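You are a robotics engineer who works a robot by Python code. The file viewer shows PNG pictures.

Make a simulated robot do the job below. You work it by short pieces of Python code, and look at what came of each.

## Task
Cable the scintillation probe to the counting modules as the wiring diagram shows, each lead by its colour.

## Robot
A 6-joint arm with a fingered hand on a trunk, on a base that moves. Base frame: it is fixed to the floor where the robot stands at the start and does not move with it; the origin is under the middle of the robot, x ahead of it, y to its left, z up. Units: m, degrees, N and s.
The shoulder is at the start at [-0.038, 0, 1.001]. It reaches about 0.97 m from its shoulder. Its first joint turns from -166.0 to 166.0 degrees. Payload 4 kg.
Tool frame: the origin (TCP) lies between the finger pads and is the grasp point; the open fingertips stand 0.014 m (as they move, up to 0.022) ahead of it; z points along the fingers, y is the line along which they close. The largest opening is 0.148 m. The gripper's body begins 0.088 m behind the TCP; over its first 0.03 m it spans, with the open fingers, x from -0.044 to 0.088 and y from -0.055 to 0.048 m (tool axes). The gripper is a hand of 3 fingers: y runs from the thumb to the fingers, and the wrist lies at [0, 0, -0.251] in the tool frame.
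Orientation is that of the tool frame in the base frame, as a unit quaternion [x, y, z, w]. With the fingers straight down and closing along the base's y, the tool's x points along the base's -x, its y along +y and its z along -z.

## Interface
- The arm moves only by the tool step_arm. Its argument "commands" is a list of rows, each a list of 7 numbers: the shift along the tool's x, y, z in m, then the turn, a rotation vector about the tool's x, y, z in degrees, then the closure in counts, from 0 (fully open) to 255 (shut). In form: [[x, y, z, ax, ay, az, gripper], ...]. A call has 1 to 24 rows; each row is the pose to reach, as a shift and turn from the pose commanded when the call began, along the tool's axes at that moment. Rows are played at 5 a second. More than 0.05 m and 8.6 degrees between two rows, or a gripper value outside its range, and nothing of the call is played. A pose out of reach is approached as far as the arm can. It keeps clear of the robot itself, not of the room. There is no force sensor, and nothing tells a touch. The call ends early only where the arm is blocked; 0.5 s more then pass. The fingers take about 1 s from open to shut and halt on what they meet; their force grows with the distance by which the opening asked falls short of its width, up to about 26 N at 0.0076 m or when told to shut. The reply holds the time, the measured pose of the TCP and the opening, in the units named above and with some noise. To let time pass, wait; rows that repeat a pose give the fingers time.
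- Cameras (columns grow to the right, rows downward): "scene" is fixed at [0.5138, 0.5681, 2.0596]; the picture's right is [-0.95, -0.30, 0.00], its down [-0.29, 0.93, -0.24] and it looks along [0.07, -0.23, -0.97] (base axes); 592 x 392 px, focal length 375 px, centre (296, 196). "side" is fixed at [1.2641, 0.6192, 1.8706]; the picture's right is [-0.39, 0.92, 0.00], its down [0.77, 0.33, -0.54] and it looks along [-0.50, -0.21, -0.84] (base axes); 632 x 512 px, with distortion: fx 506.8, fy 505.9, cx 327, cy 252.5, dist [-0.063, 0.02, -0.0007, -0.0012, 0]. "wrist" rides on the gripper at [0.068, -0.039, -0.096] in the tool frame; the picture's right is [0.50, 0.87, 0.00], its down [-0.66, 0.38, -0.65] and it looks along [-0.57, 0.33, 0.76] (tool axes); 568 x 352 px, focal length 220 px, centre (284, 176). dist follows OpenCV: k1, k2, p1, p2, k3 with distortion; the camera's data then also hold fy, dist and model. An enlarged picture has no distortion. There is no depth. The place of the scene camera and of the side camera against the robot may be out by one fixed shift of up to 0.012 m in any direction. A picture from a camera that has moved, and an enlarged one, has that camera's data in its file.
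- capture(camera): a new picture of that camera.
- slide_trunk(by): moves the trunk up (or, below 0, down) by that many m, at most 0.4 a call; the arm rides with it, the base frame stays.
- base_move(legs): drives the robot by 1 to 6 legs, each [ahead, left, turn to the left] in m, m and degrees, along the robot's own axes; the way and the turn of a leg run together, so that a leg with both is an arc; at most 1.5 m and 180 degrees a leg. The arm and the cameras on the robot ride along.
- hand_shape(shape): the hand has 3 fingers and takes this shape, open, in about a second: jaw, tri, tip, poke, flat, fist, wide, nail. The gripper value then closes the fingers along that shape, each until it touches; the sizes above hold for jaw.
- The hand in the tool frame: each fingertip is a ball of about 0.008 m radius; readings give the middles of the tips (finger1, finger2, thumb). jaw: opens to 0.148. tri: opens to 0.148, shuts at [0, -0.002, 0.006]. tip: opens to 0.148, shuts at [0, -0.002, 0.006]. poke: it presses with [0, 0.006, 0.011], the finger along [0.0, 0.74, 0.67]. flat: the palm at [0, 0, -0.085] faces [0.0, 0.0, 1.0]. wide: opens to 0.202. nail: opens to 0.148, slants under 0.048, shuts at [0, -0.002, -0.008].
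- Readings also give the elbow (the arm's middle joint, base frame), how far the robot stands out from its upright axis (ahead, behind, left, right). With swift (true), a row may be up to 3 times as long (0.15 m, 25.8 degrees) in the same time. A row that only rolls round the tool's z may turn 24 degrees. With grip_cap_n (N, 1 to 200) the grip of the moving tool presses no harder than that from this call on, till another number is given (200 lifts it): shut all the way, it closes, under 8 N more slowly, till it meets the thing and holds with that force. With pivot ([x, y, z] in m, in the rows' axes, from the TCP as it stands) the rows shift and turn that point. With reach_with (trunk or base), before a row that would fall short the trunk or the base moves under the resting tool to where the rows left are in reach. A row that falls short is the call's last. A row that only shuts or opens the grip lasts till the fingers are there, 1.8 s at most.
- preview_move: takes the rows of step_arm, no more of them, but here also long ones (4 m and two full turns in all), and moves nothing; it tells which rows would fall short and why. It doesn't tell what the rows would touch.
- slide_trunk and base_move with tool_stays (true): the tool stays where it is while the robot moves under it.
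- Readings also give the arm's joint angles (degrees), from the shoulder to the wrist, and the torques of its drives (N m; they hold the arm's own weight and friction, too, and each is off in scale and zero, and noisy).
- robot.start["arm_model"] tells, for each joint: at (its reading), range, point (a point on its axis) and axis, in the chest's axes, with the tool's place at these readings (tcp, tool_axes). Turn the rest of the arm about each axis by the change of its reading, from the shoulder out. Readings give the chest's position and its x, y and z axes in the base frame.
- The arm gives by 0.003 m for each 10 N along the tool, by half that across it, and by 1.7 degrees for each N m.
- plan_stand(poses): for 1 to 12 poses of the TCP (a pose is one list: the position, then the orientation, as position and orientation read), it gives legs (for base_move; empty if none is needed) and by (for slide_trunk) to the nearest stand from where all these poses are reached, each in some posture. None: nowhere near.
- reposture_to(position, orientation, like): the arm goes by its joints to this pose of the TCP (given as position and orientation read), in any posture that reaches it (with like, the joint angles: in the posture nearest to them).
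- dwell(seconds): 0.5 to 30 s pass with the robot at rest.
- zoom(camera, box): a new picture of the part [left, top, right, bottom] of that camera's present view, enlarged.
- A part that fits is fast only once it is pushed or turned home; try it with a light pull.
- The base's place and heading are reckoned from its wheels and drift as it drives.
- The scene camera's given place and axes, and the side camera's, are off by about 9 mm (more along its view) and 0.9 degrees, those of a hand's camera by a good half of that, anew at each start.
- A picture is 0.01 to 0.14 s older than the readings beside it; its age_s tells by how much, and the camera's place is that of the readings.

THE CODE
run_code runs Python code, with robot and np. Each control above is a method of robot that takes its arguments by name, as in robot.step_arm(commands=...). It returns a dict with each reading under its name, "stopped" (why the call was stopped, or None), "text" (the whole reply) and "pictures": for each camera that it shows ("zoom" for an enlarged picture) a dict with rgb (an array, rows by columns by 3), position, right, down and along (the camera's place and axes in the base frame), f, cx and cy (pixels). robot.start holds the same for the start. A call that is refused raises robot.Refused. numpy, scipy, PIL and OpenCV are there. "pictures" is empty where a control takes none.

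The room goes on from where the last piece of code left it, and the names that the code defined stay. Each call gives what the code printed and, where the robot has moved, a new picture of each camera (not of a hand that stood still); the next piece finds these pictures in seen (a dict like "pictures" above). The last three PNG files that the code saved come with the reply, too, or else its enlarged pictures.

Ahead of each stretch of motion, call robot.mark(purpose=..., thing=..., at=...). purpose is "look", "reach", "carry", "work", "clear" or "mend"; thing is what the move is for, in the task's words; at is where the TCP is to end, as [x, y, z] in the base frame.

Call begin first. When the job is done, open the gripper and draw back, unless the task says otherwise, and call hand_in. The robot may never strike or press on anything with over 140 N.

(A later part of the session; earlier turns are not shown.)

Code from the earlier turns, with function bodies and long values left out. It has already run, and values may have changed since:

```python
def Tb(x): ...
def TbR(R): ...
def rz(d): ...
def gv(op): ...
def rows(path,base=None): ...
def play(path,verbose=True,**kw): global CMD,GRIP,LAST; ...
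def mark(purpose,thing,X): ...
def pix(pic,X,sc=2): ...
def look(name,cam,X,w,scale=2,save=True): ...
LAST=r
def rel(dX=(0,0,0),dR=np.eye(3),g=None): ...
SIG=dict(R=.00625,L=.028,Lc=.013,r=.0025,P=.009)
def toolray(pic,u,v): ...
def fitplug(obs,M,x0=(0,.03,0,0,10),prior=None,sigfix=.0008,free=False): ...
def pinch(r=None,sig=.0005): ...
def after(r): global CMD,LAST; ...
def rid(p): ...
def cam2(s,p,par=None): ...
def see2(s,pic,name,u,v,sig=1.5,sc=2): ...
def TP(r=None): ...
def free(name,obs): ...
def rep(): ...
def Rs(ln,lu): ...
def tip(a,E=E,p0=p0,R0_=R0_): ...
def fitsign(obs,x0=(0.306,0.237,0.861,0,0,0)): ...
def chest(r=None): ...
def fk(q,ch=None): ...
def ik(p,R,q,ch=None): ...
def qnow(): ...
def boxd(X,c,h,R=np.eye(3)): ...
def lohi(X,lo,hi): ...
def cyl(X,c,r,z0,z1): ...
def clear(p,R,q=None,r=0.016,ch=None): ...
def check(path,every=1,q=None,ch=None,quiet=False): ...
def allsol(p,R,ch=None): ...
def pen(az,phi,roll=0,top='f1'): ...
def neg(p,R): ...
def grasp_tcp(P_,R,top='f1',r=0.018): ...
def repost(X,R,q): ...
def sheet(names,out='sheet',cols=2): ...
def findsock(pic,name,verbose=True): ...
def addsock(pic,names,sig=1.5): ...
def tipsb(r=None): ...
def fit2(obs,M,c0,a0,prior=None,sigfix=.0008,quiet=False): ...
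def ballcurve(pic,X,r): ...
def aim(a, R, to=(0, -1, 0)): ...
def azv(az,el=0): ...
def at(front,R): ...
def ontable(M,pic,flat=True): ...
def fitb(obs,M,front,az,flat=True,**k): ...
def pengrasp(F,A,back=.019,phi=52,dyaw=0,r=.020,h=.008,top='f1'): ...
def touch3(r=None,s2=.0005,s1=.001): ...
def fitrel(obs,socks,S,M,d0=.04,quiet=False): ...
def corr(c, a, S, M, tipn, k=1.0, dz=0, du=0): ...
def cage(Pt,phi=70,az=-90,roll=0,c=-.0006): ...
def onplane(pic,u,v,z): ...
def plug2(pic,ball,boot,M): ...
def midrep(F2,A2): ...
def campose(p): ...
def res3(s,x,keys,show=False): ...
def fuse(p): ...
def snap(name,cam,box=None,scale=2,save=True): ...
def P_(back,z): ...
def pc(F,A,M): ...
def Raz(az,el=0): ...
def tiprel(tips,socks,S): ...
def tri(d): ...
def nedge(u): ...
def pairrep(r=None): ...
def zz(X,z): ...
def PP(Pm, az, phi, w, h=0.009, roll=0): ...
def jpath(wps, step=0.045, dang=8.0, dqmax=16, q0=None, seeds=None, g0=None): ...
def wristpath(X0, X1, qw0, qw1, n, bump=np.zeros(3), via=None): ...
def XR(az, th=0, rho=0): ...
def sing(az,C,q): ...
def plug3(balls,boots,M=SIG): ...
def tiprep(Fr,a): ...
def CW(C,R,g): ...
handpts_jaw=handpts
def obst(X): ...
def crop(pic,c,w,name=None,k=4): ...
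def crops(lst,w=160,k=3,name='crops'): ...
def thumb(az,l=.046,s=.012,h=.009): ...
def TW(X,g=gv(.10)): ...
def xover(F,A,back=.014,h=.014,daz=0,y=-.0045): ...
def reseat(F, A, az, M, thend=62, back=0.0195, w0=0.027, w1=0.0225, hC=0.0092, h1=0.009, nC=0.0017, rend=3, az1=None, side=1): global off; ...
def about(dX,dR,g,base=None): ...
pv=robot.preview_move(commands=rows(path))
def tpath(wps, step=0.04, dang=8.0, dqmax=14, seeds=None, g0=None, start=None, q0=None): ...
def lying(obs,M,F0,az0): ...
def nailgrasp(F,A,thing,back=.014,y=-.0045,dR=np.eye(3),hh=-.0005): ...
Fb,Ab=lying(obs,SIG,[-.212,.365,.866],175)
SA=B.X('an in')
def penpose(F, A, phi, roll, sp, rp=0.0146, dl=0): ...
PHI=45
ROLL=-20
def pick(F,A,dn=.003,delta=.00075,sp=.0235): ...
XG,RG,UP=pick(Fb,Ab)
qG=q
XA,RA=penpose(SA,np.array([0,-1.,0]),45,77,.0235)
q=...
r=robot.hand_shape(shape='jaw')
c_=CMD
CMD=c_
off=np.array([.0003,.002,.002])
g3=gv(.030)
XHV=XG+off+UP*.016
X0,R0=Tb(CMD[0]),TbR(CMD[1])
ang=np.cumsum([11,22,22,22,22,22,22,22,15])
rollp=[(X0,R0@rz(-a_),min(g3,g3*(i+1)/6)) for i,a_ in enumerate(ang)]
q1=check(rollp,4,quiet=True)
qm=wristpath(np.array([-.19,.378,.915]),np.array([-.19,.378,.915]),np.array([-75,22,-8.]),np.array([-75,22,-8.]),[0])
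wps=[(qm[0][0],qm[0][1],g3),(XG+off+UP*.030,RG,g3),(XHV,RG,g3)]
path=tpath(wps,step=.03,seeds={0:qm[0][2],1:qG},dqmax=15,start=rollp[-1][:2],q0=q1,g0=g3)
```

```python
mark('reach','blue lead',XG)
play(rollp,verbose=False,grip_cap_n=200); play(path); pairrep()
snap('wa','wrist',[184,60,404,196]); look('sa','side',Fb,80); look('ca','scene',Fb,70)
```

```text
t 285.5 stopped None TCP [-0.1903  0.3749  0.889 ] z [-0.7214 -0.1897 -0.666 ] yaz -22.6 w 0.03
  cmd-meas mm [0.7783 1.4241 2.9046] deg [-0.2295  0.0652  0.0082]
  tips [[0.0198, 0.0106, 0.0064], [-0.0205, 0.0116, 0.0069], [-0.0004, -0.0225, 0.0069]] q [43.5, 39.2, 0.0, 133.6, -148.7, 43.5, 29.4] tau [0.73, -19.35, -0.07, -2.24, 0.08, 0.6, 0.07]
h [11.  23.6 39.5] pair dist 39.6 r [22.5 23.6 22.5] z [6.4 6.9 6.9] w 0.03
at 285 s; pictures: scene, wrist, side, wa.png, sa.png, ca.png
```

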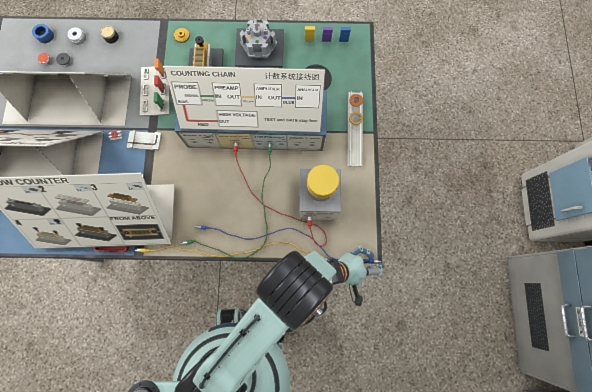

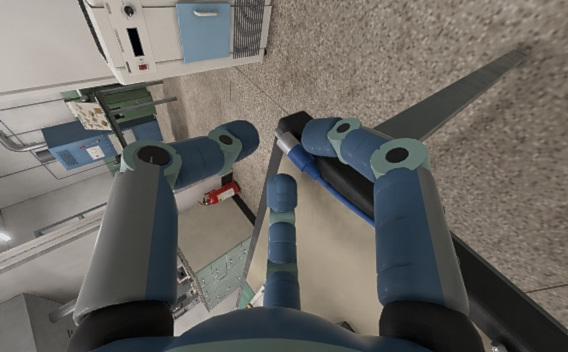

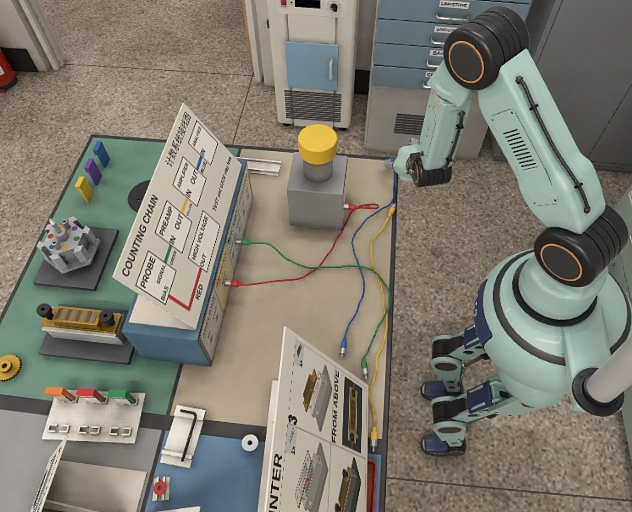

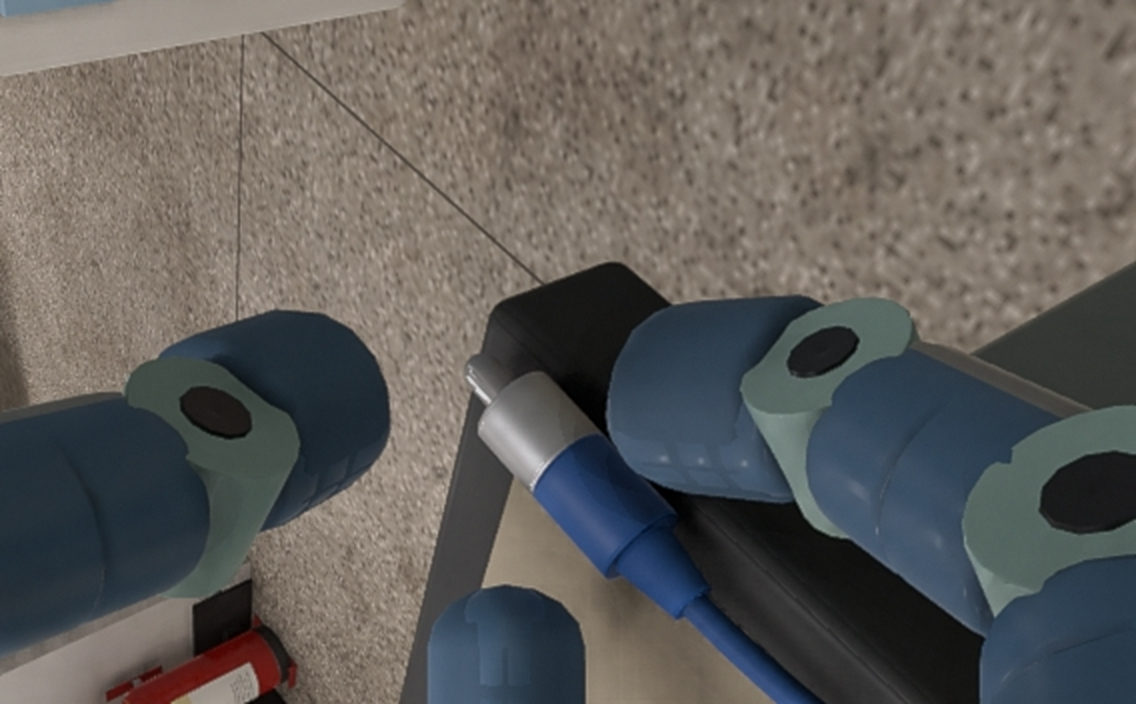

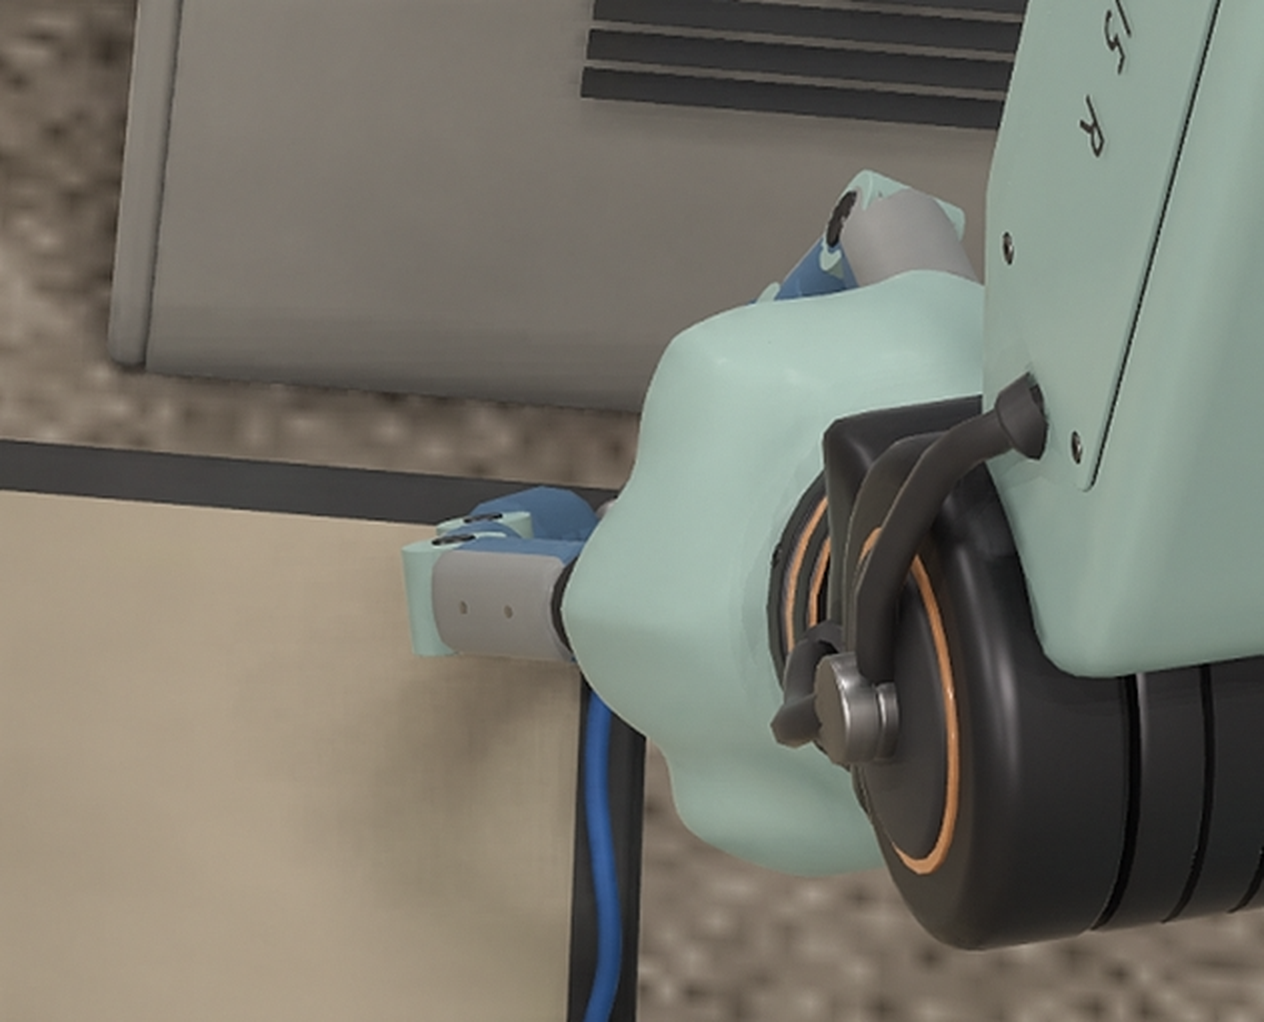

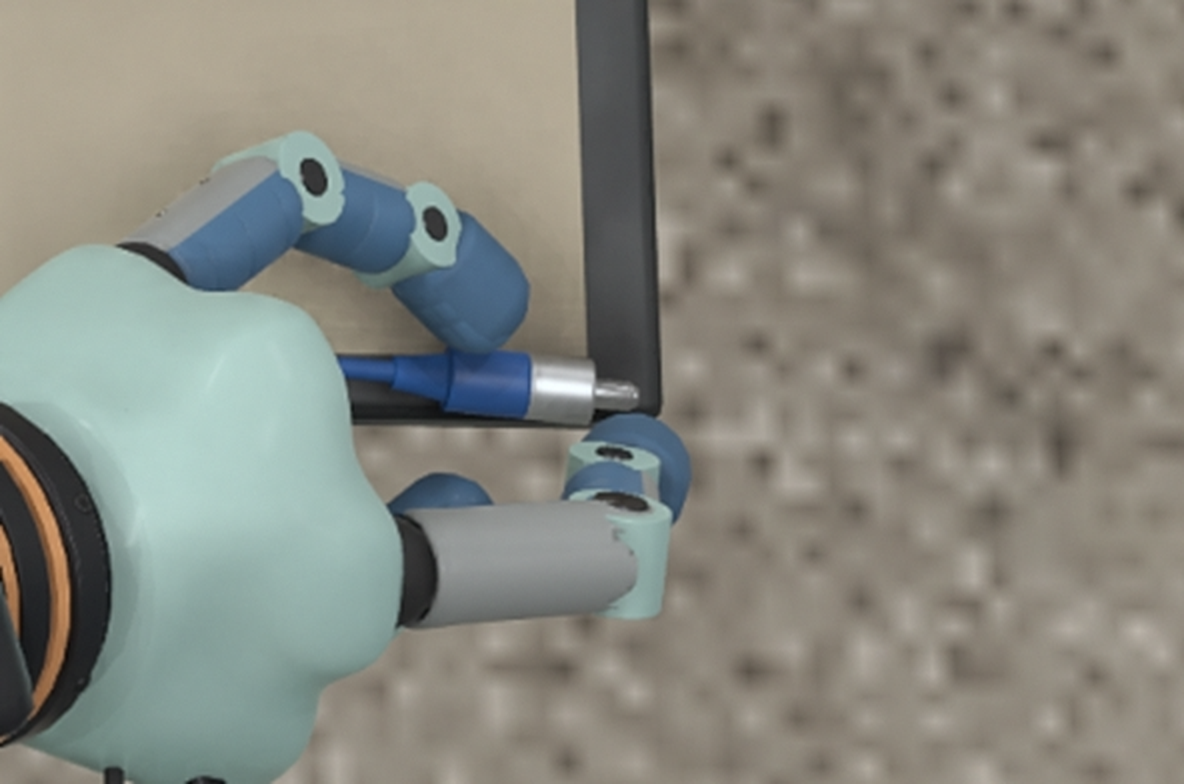

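```python
crops([('wa',(520,420)),('wa',(650,550))],w=200,k=3)
for s in (.0063,0,-.012,-.0272,-.0374): print(s,pix('wa',Fb+Ab*s).round(0),pix('ca',Fb+Ab*s).round(0))
```

```text
0.0063 [482. 377.] [623. 395.]
0 [510. 408.] [589. 392.]
-0.012 [565. 468.] [525. 386.]
-0.0272 [640. 548.] [444. 378.]
-0.0374 [692. 605.] [390. 373.]
at 285 s; pictures: crops.png
```

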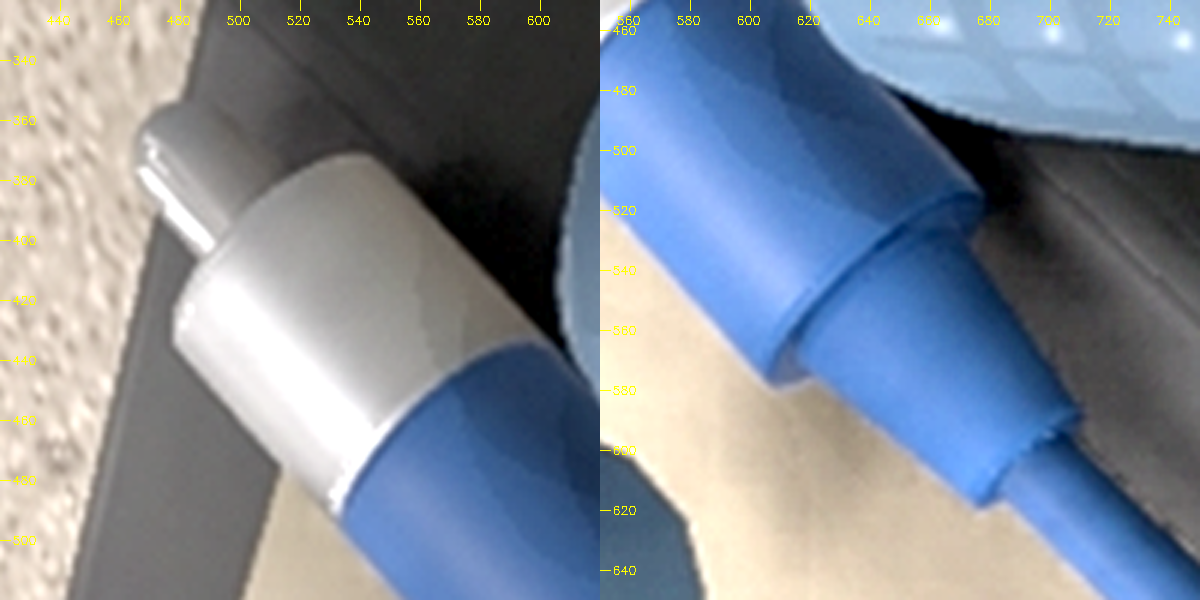

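```python
XG,RG,UP=pick(Fb+Ab*.0004,Ab,dn=.0025,sp=.0232)
p,R=TP(); d=XG-p; print((d*1e3).round(1))
play([rel(d*.45),rel(d*.85),rel(d)]); pairrep(); tiprep(Fb,Ab); print('left',((XG-TP()[0])*1e3).round(1))
snap('wa','wrist',[204,70,364,169]); look('ca','scene',Fb,60)
for s in (.0063,0,-.012,-.0272,-.0374): print(s,pix('wa',Fb+Ab*s).round(0),pix('ca',Fb+Ab*s).round(0))
```

```text
[ -1.5  -6.3 -14.5]
t 286.3 stopped None TCP [-0.1924  0.367   0.8739] z [-0.7214 -0.1897 -0.666 ] yaz -22.6 w 0.03
  cmd-meas mm [1.3114 3.0706 3.4675] deg [-0.2295  0.0652  0.0082]
  tips [[0.0198, 0.0106, 0.0064], [-0.0205, 0.0116, 0.0069], [-0.0004, -0.0225, 0.0069]] q [42.7, 41.7, 0.0, 131.8, -148.2, 44.2, 29.8] tau [1.0, -20.63, -0.26, -1.85, 0.06, 0.63, 0.09]
h [-4.1  8.5 24.4] pair dist 39.6 r [22.5 23.6 22.5] z [6.4 6.9 6.9] w 0.03
   f1 along -22.8 dist 21.3 angle -151
   f2 along -23.1 dist 19.7 angle 7
   th along 1.1 dist 19.7 angle 112
left [1.4 1.4 1. ]
0.0063 [424. 455.] [629. 395.]
0 [466. 501.] [589. 391.]
-0.012 [548. 593.] [513. 384.]
-0.0272 [658. 717.] [417. 375.]
-0.0374 [737. 805.] [353. 369.]
at 286 s; pictures: scene, wrist, side, wa.png, ca.png
```

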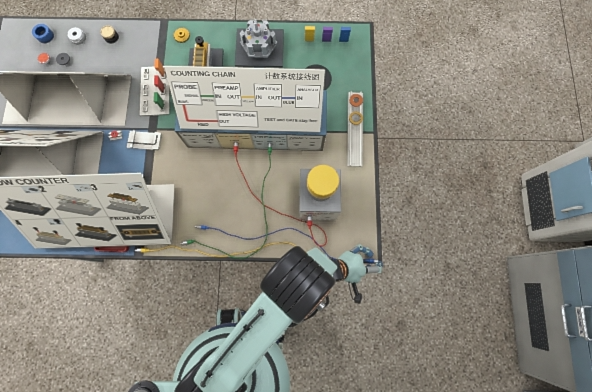

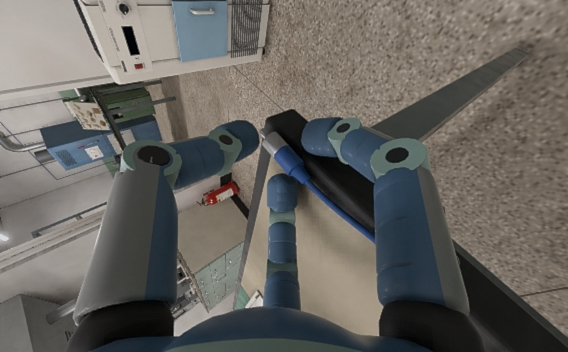

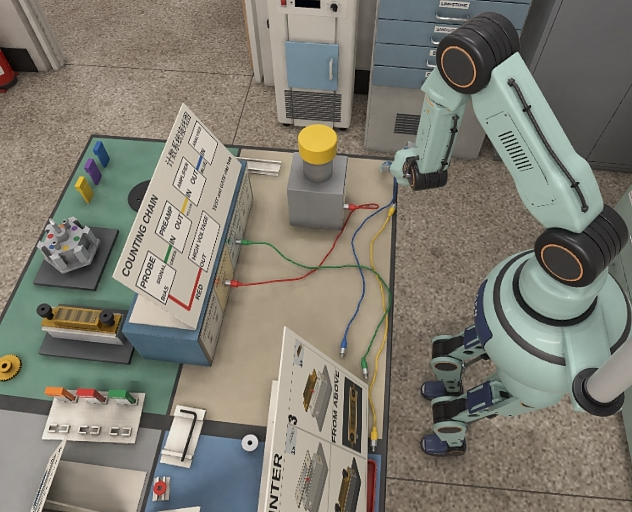

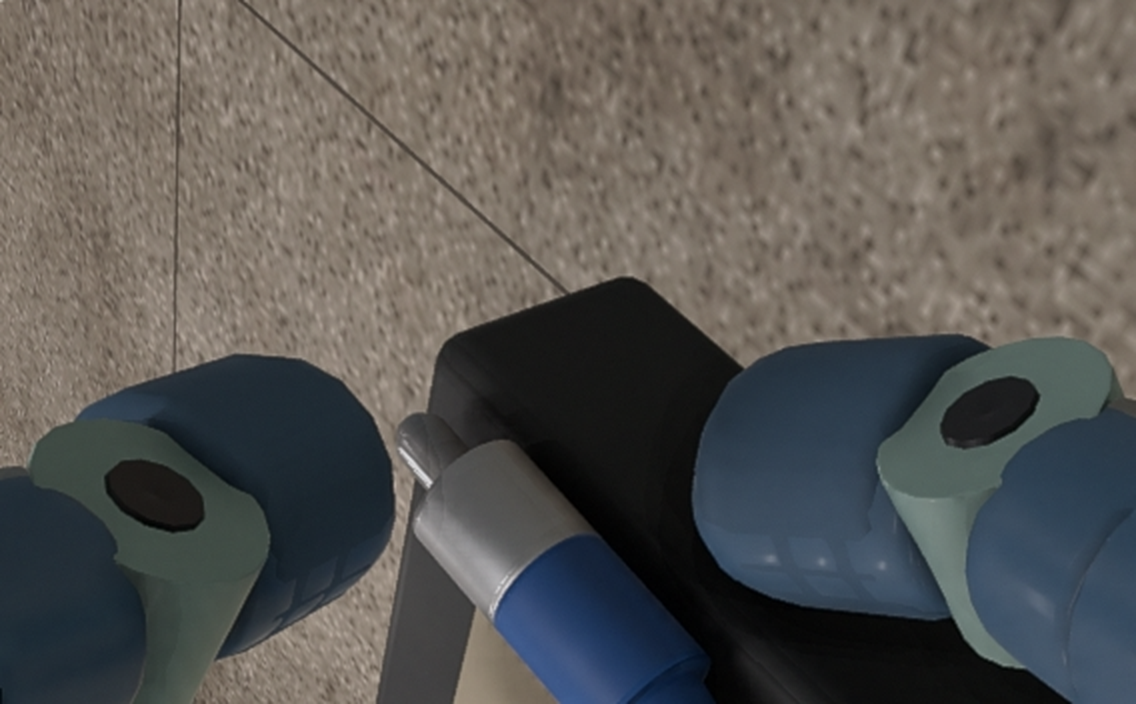

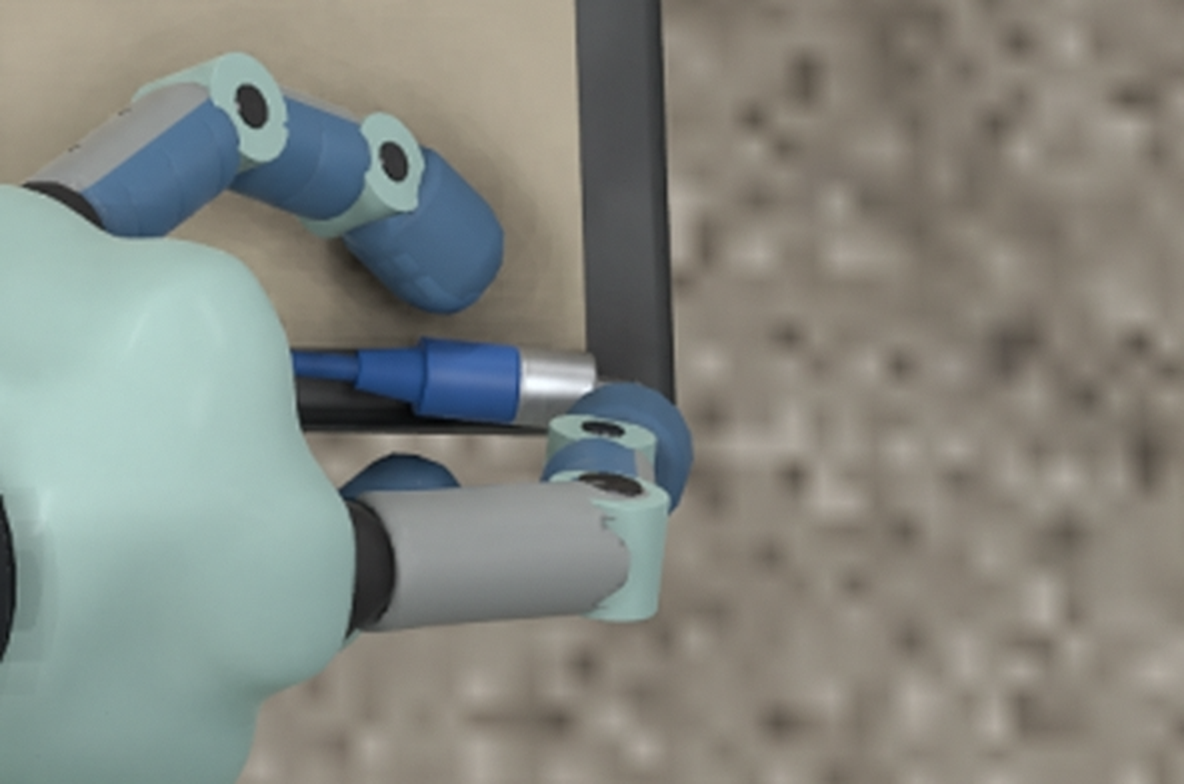

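```python
d=np.array([.0007,.0018,.0005])
play([rel(d,g=gv(.026)),rel(d,g=gv(.021)),rel(d,g=gv(.017)),rel(d,g=gv(.0132)),rel(d,g=gv(.0095)),rel(d,g=gv(.0095))]); pairrep(); tiprep(Fb,Ab)
snap('wa','wrist',[204,80,364,179]); look('ca','scene',Fb,60)
```

```text
t 288.1 stopped None TCP [-0.1911  0.3687  0.876 ] z [-0.7214 -0.1897 -0.666 ] yaz -22.6 w 0.0208
  cmd-meas mm [0.7161 3.0756 1.8675] deg [-0.2295  0.0652  0.0082]
  tips [[0.01, -0.0003, 0.0007], [-0.0106, 0.0028, 0.0009], [0.0001, -0.0048, -0.0006]] q [42.8, 41.5, 0.0, 132.3, -148.5, 44.4, 30.0] tau [0.59, -20.19, -0.26, -2.19, 0.15, 0.56, 0.01]
h [12.4 17.1 19.6] pair dist 13.2 r [10.  11.   4.8] z [ 0.7  0.9 -0.6] w 0.0208
   f1 along -20.2 dist 16.5 angle 158
   f2 along -22.2 dist 12.0 angle 66
   th along -17.9 dist 15.3 angle 119
at 289 s; pictures: scene, wrist, side, wa.png, ca.png
```

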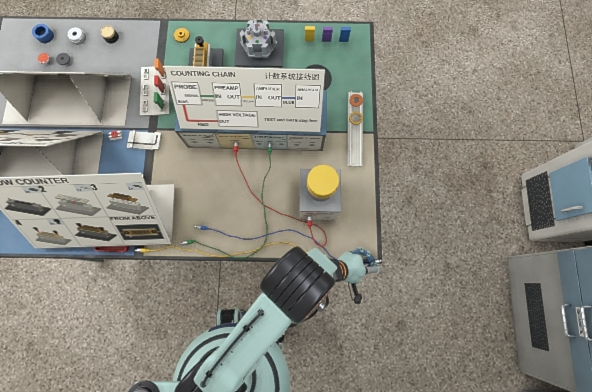

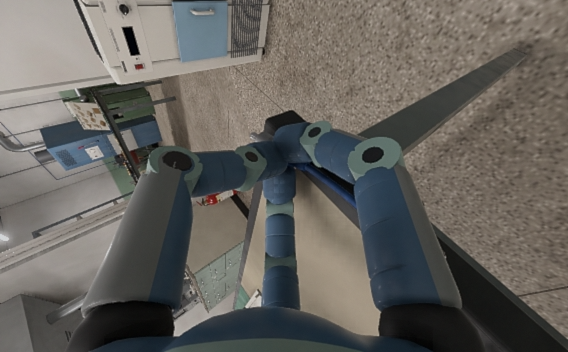

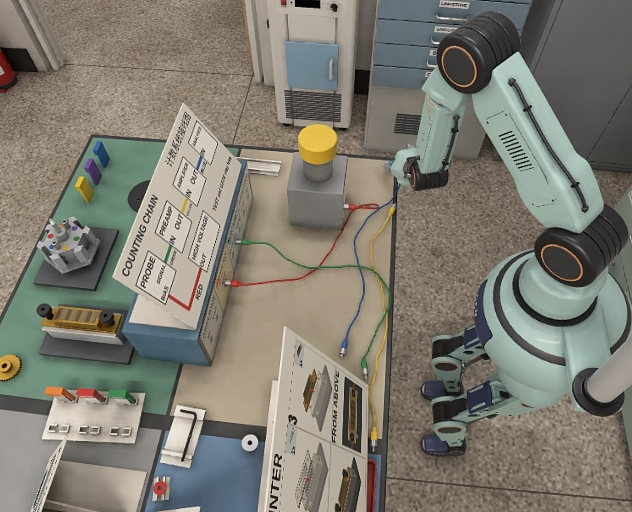

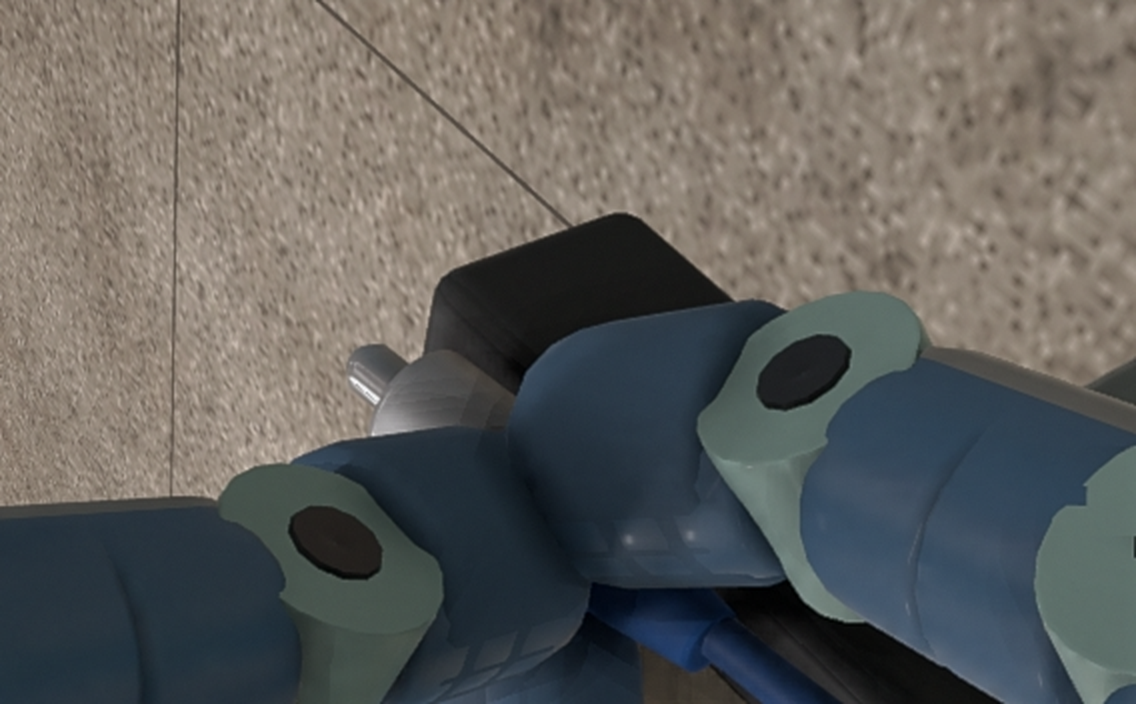

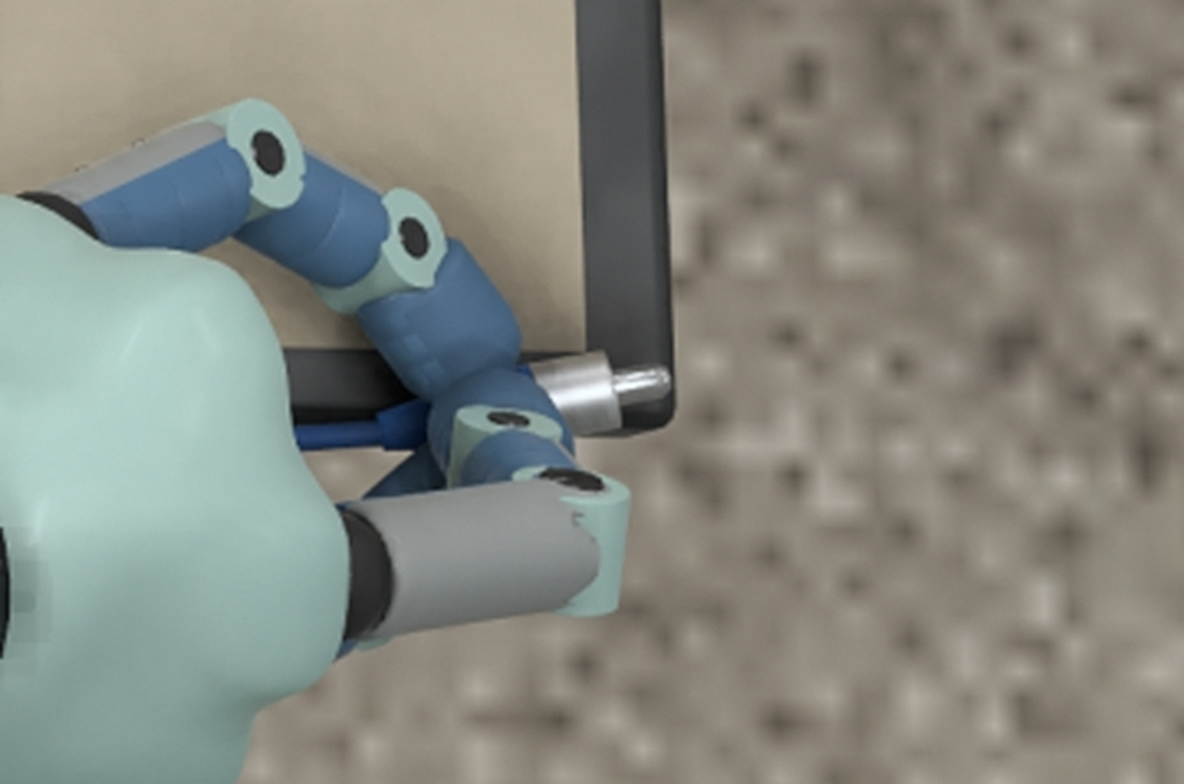

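```python
F,A=plug3({'wa':(374,372),'ca':(655,381)},{'wa':(712,642),'ca':(380,432)},SIG)
for s in (0,.012,.0272,.0374): x=F-A*s; print(s,x.round(4),'inboard %.1f'%((nedge(x[0])-x[1])*1e3))
print(tipsb().round(4), LAST['text'])
look('sa','side',[-.12,.37,.86],110); look('cb','scene',[-.1,.37,.86],110); snap('wb','wrist',[284,100,568,276])
```

```text
front [-0.216   0.3641  0.8681] az -169.0 el -0.9 len 45.4 err [np.float64(0.6), np.float64(0.6)] [np.float64(0.2), np.float64(0.2)] | tool [ -4.3 -11.2  24.7] [-0.237 -0.611  0.755] off z 41
   f1 along -28.2 dist 10.3 angle 161
   f2 along -25.1 dist 13.2 angle 39
   th along -24.1 dist 11.0 angle 104
0 [-0.216   0.3641  0.8681] inboard 5.2
0.012 [-0.2042  0.3664  0.8683] inboard 3.0
0.0272 [-0.1893  0.3693  0.8686] inboard 0.2
0.0374 [-0.1793  0.3713  0.8687] inboard -1.7
[[-0.1902  0.379   0.872 ]
 [-0.1896  0.3588  0.8768]
 [-0.193   0.3713  0.8792]] clock: 288.1
position: [0.3271, 0.4431, 0.876]
orientation: [0.616, 0.674, -0.394, -0.109]
grip_width: 0.0208
shape: jaw
fingertips: [[0.01, -0.0003, 0.0007], [-0.0106, 0.0028, 0.0009], [0.0001, -0.0048, -0.0006]]
joint angles: [42.8, 41.5, 0.0, 132.3, -148.5, 44.4, 30.0]
joint torques: [0.59, -20.19, -0.26, -2.19, 0.15, 0.56, 0.01]
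elbow: [0.5259, 0.5773, 1.3874]
joints allow a turn about the tool's z of: [140.0, -200.0]
trunk travel left (down, up): [-0.3, 0.017]
robot x, y, heading: [0.6422, 0.8411, -71.5]
stands out: [0.33, 0.26, 0.349, 0.438]
chest position: [0.624, 0.883, 1.1559]
chest axes: [[0.3136, -0.9444, -0.099], [0.9491, 0.3151, 0.0], [0.0312, -0.094, 0.9951]]
at 290 s; pictures: sa.png, cb.png, wb.png
```

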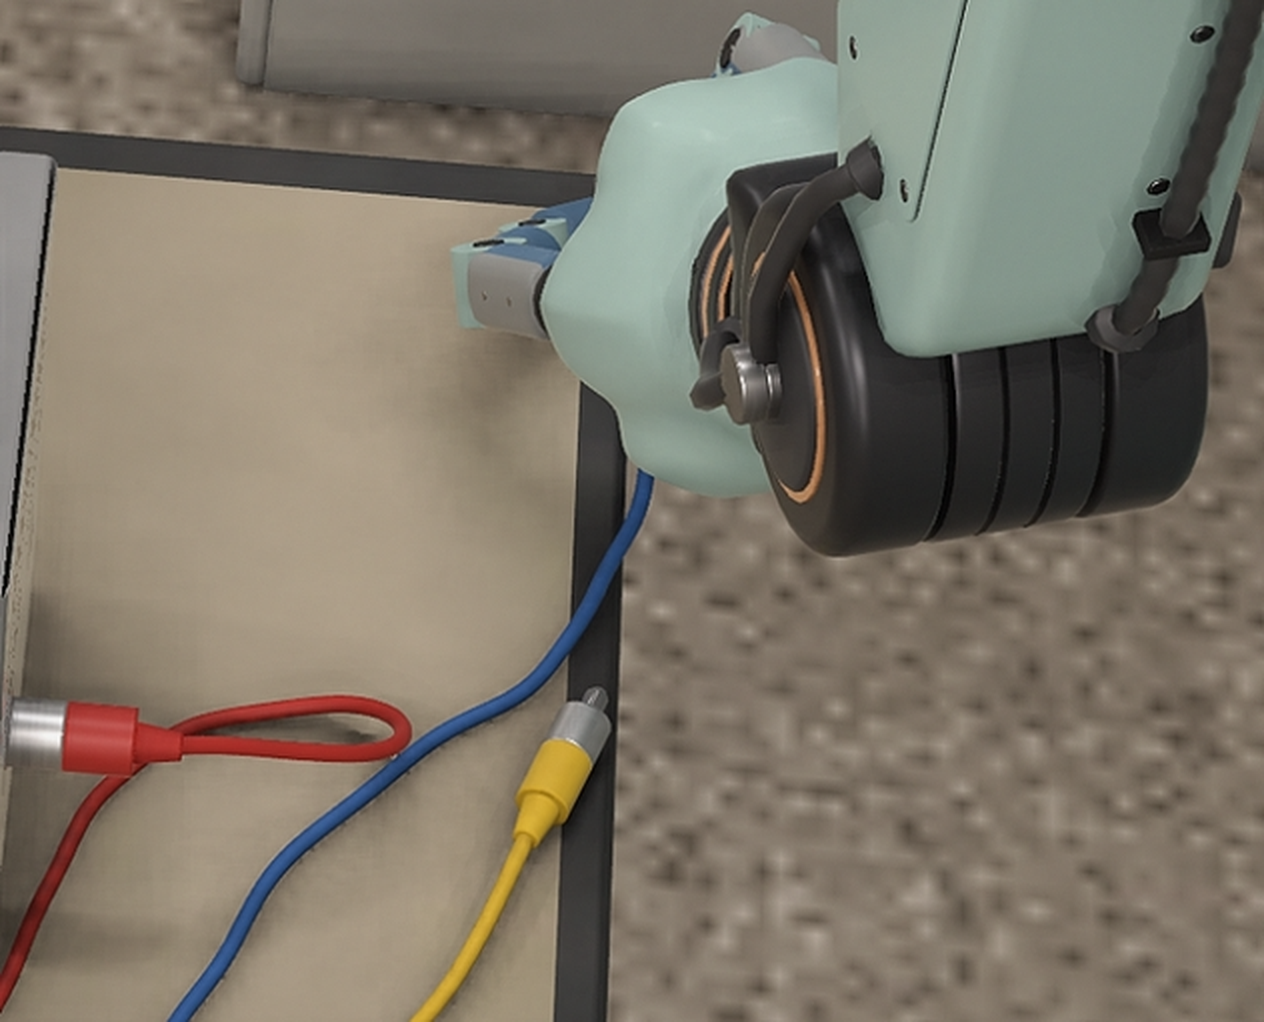

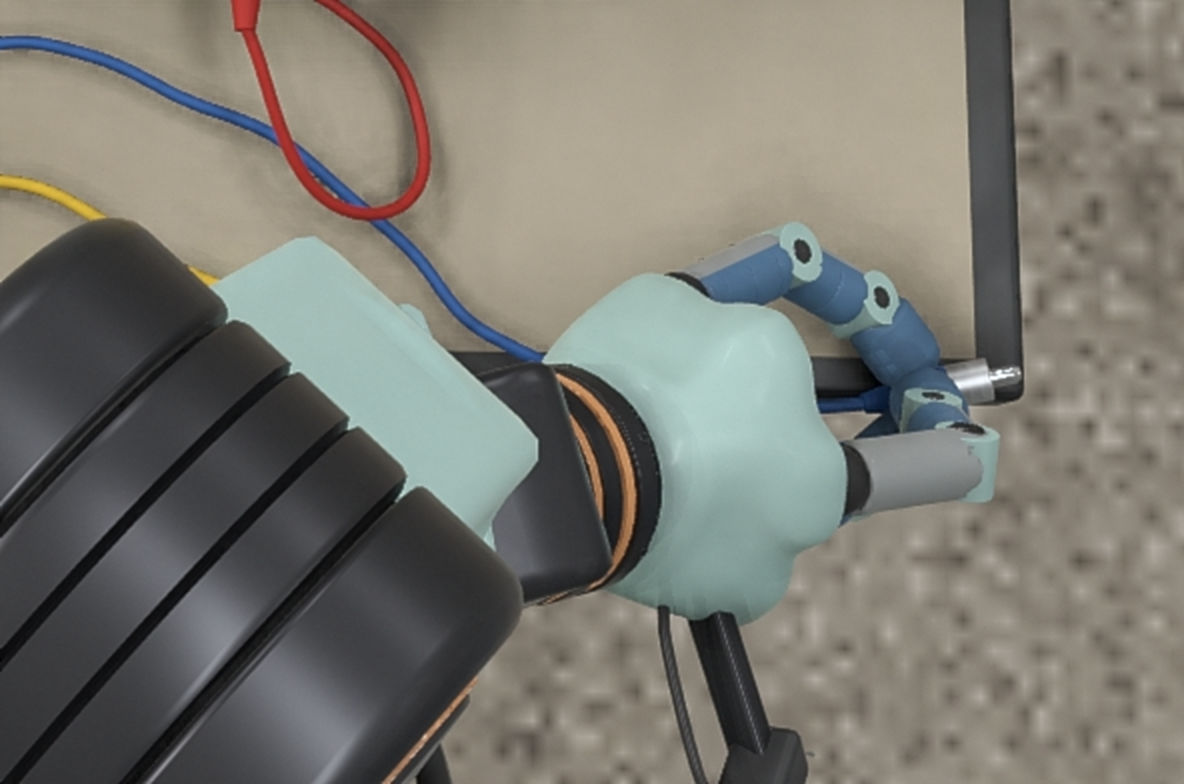

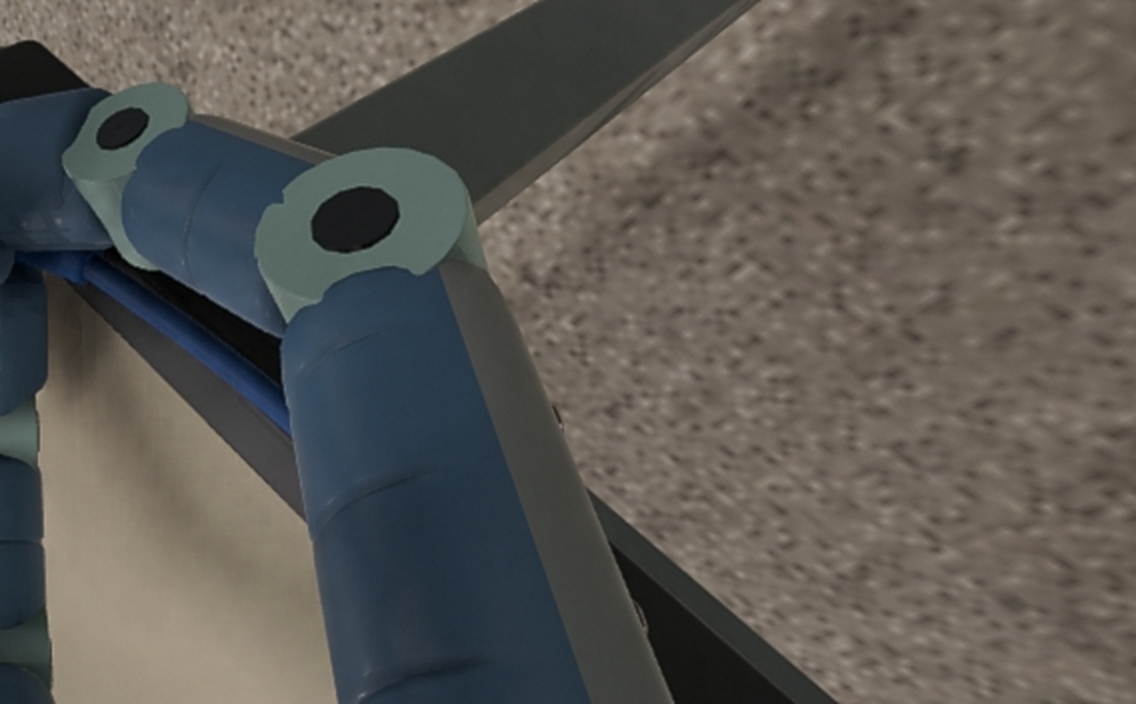

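```python
mark('mend','blue lead',TP()[0]+[0,-.0055,0])
play([rel([0,-.003,0]),rel([0,-.0055,0])]); pairrep()
snap('wa','wrist',[204,80,364,179]); look('ca','scene',Fb+[.02,0,0],60)
```

```text
t 290.2 stopped None TCP [-0.1917  0.3639  0.876 ] z [-0.7214 -0.1897 -0.666 ] yaz -22.6 w 0.0208
  cmd-meas mm [1.291  2.4253 1.8675] deg [-0.2295  0.0652  0.0082]
  tips [[0.0103, -0.0026, 0.001], [-0.0092, 0.0039, 0.0005], [-0.0003, -0.0046, -0.0014]] q [42.2, 41.7, 0.0, 131.5, -147.5, 43.9, 29.5] tau [0.44, -20.71, -0.37, -2.26, 0.25, 0.53, -0.03]
h [13.6 16.2 20.1] pair dist 12.5 r [10.6 10.   4.6] z [ 1.   0.5 -1.4] w 0.0208
at 290 s; pictures: scene, wrist, side, wa.png, ca.png
```

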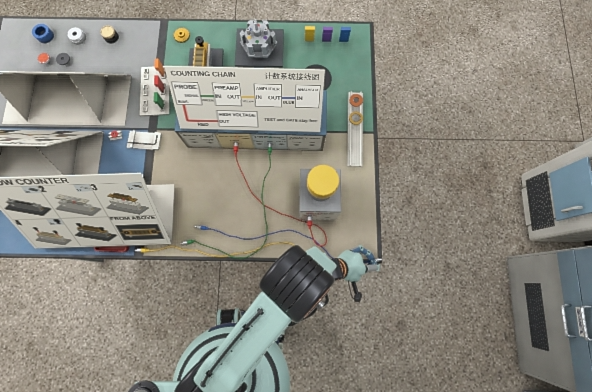

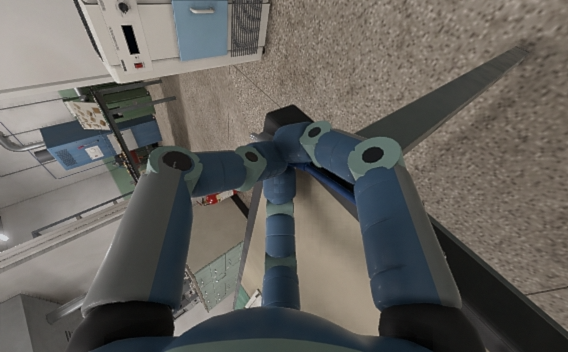

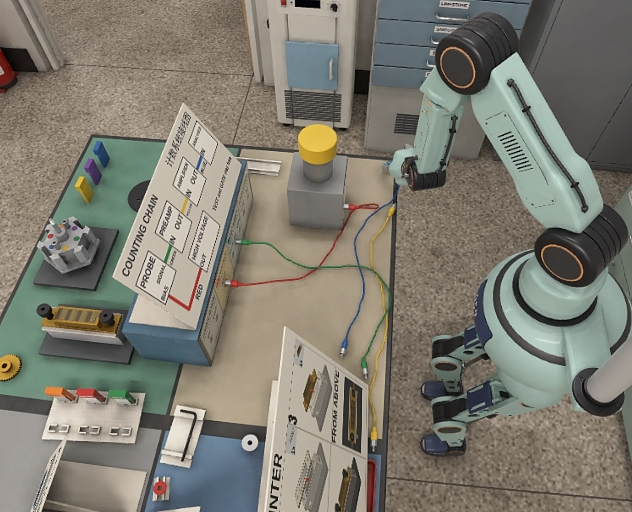

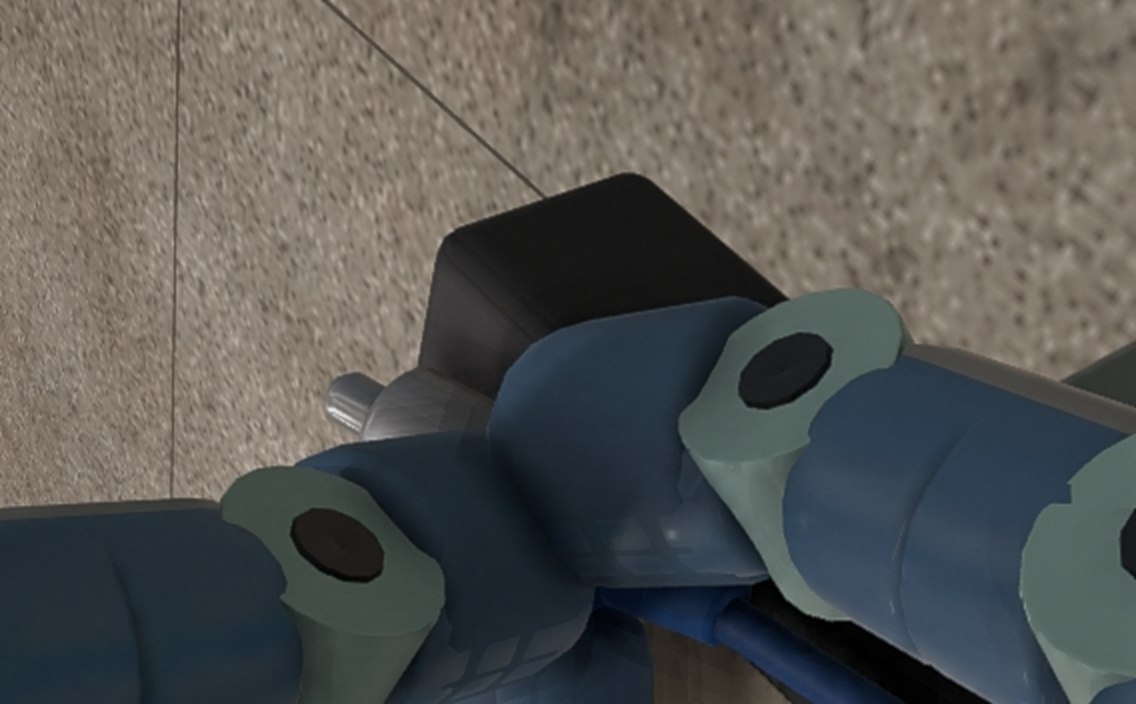

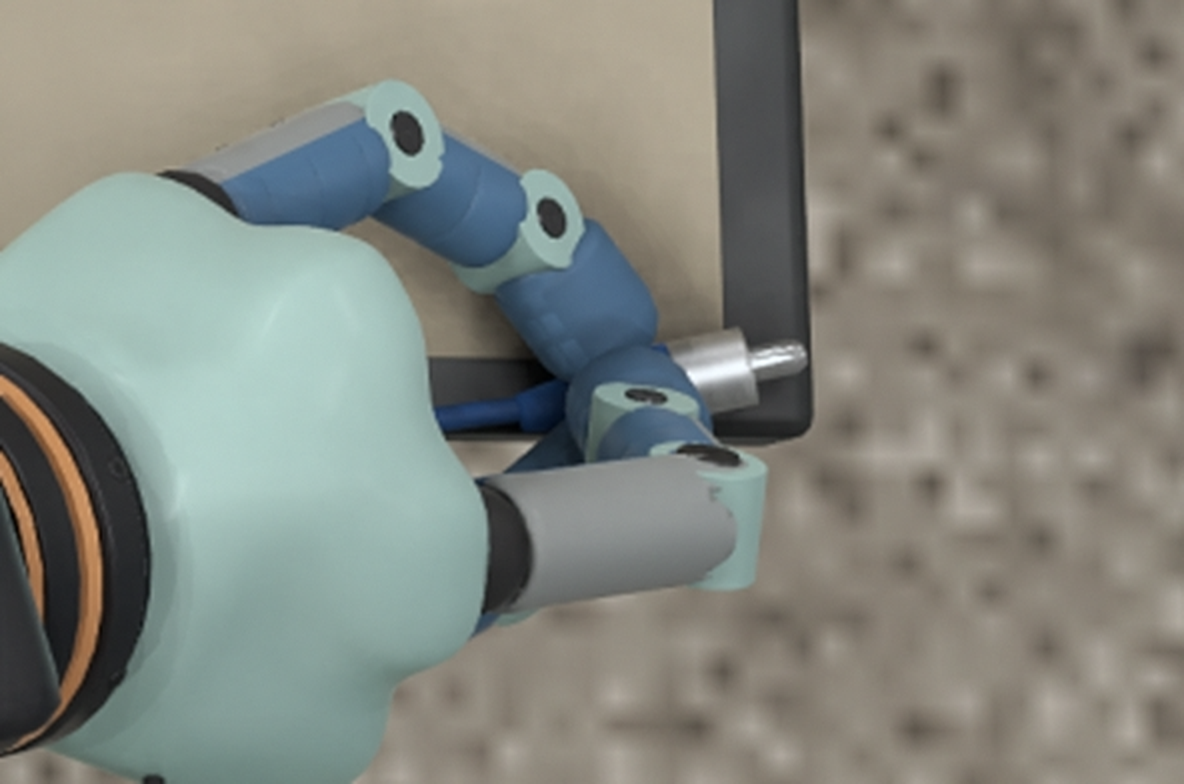

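```python
mark('mend','blue lead',TP()[0]+[0,.002,.009])
g3=gv(.032)
play([rel([0,.0005,.003],g=gv(.024)),rel([0,.002,.008],g=g3),rel([0,.002,.009],g=g3)],grip_cap_n=5); pairrep()
snap('wa','wrist',[184,60,404,196]); look('ca','scene',Fb+[.02,0,0],60)
```

```text
t 291.1 stopped None TCP [-0.1912  0.3672  0.8829] z [-0.7191 -0.1909 -0.6682] yaz -22.5 w 0.0319
  cmd-meas mm [0.8778 1.0967 3.9675] deg [-0.2311  0.2333 -0.0953]
  tips [[0.0217, 0.0113, 0.0061], [-0.0204, 0.012, 0.0061], [-0.0001, -0.024, 0.0061]] q [42.5, 40.3, 0.0, 132.2, -147.5, 43.3, 29.0] tau [0.61, -19.43, -0.32, -2.19, 0.2, 0.57, 0.0]
h [ 4.  17.8 34.8] pair dist 41.3 r [24.5 23.7 24. ] z [6.1 6.1 6.1] w 0.0319
at 291 s; pictures: scene, wrist, side, wa.png, ca.png
```

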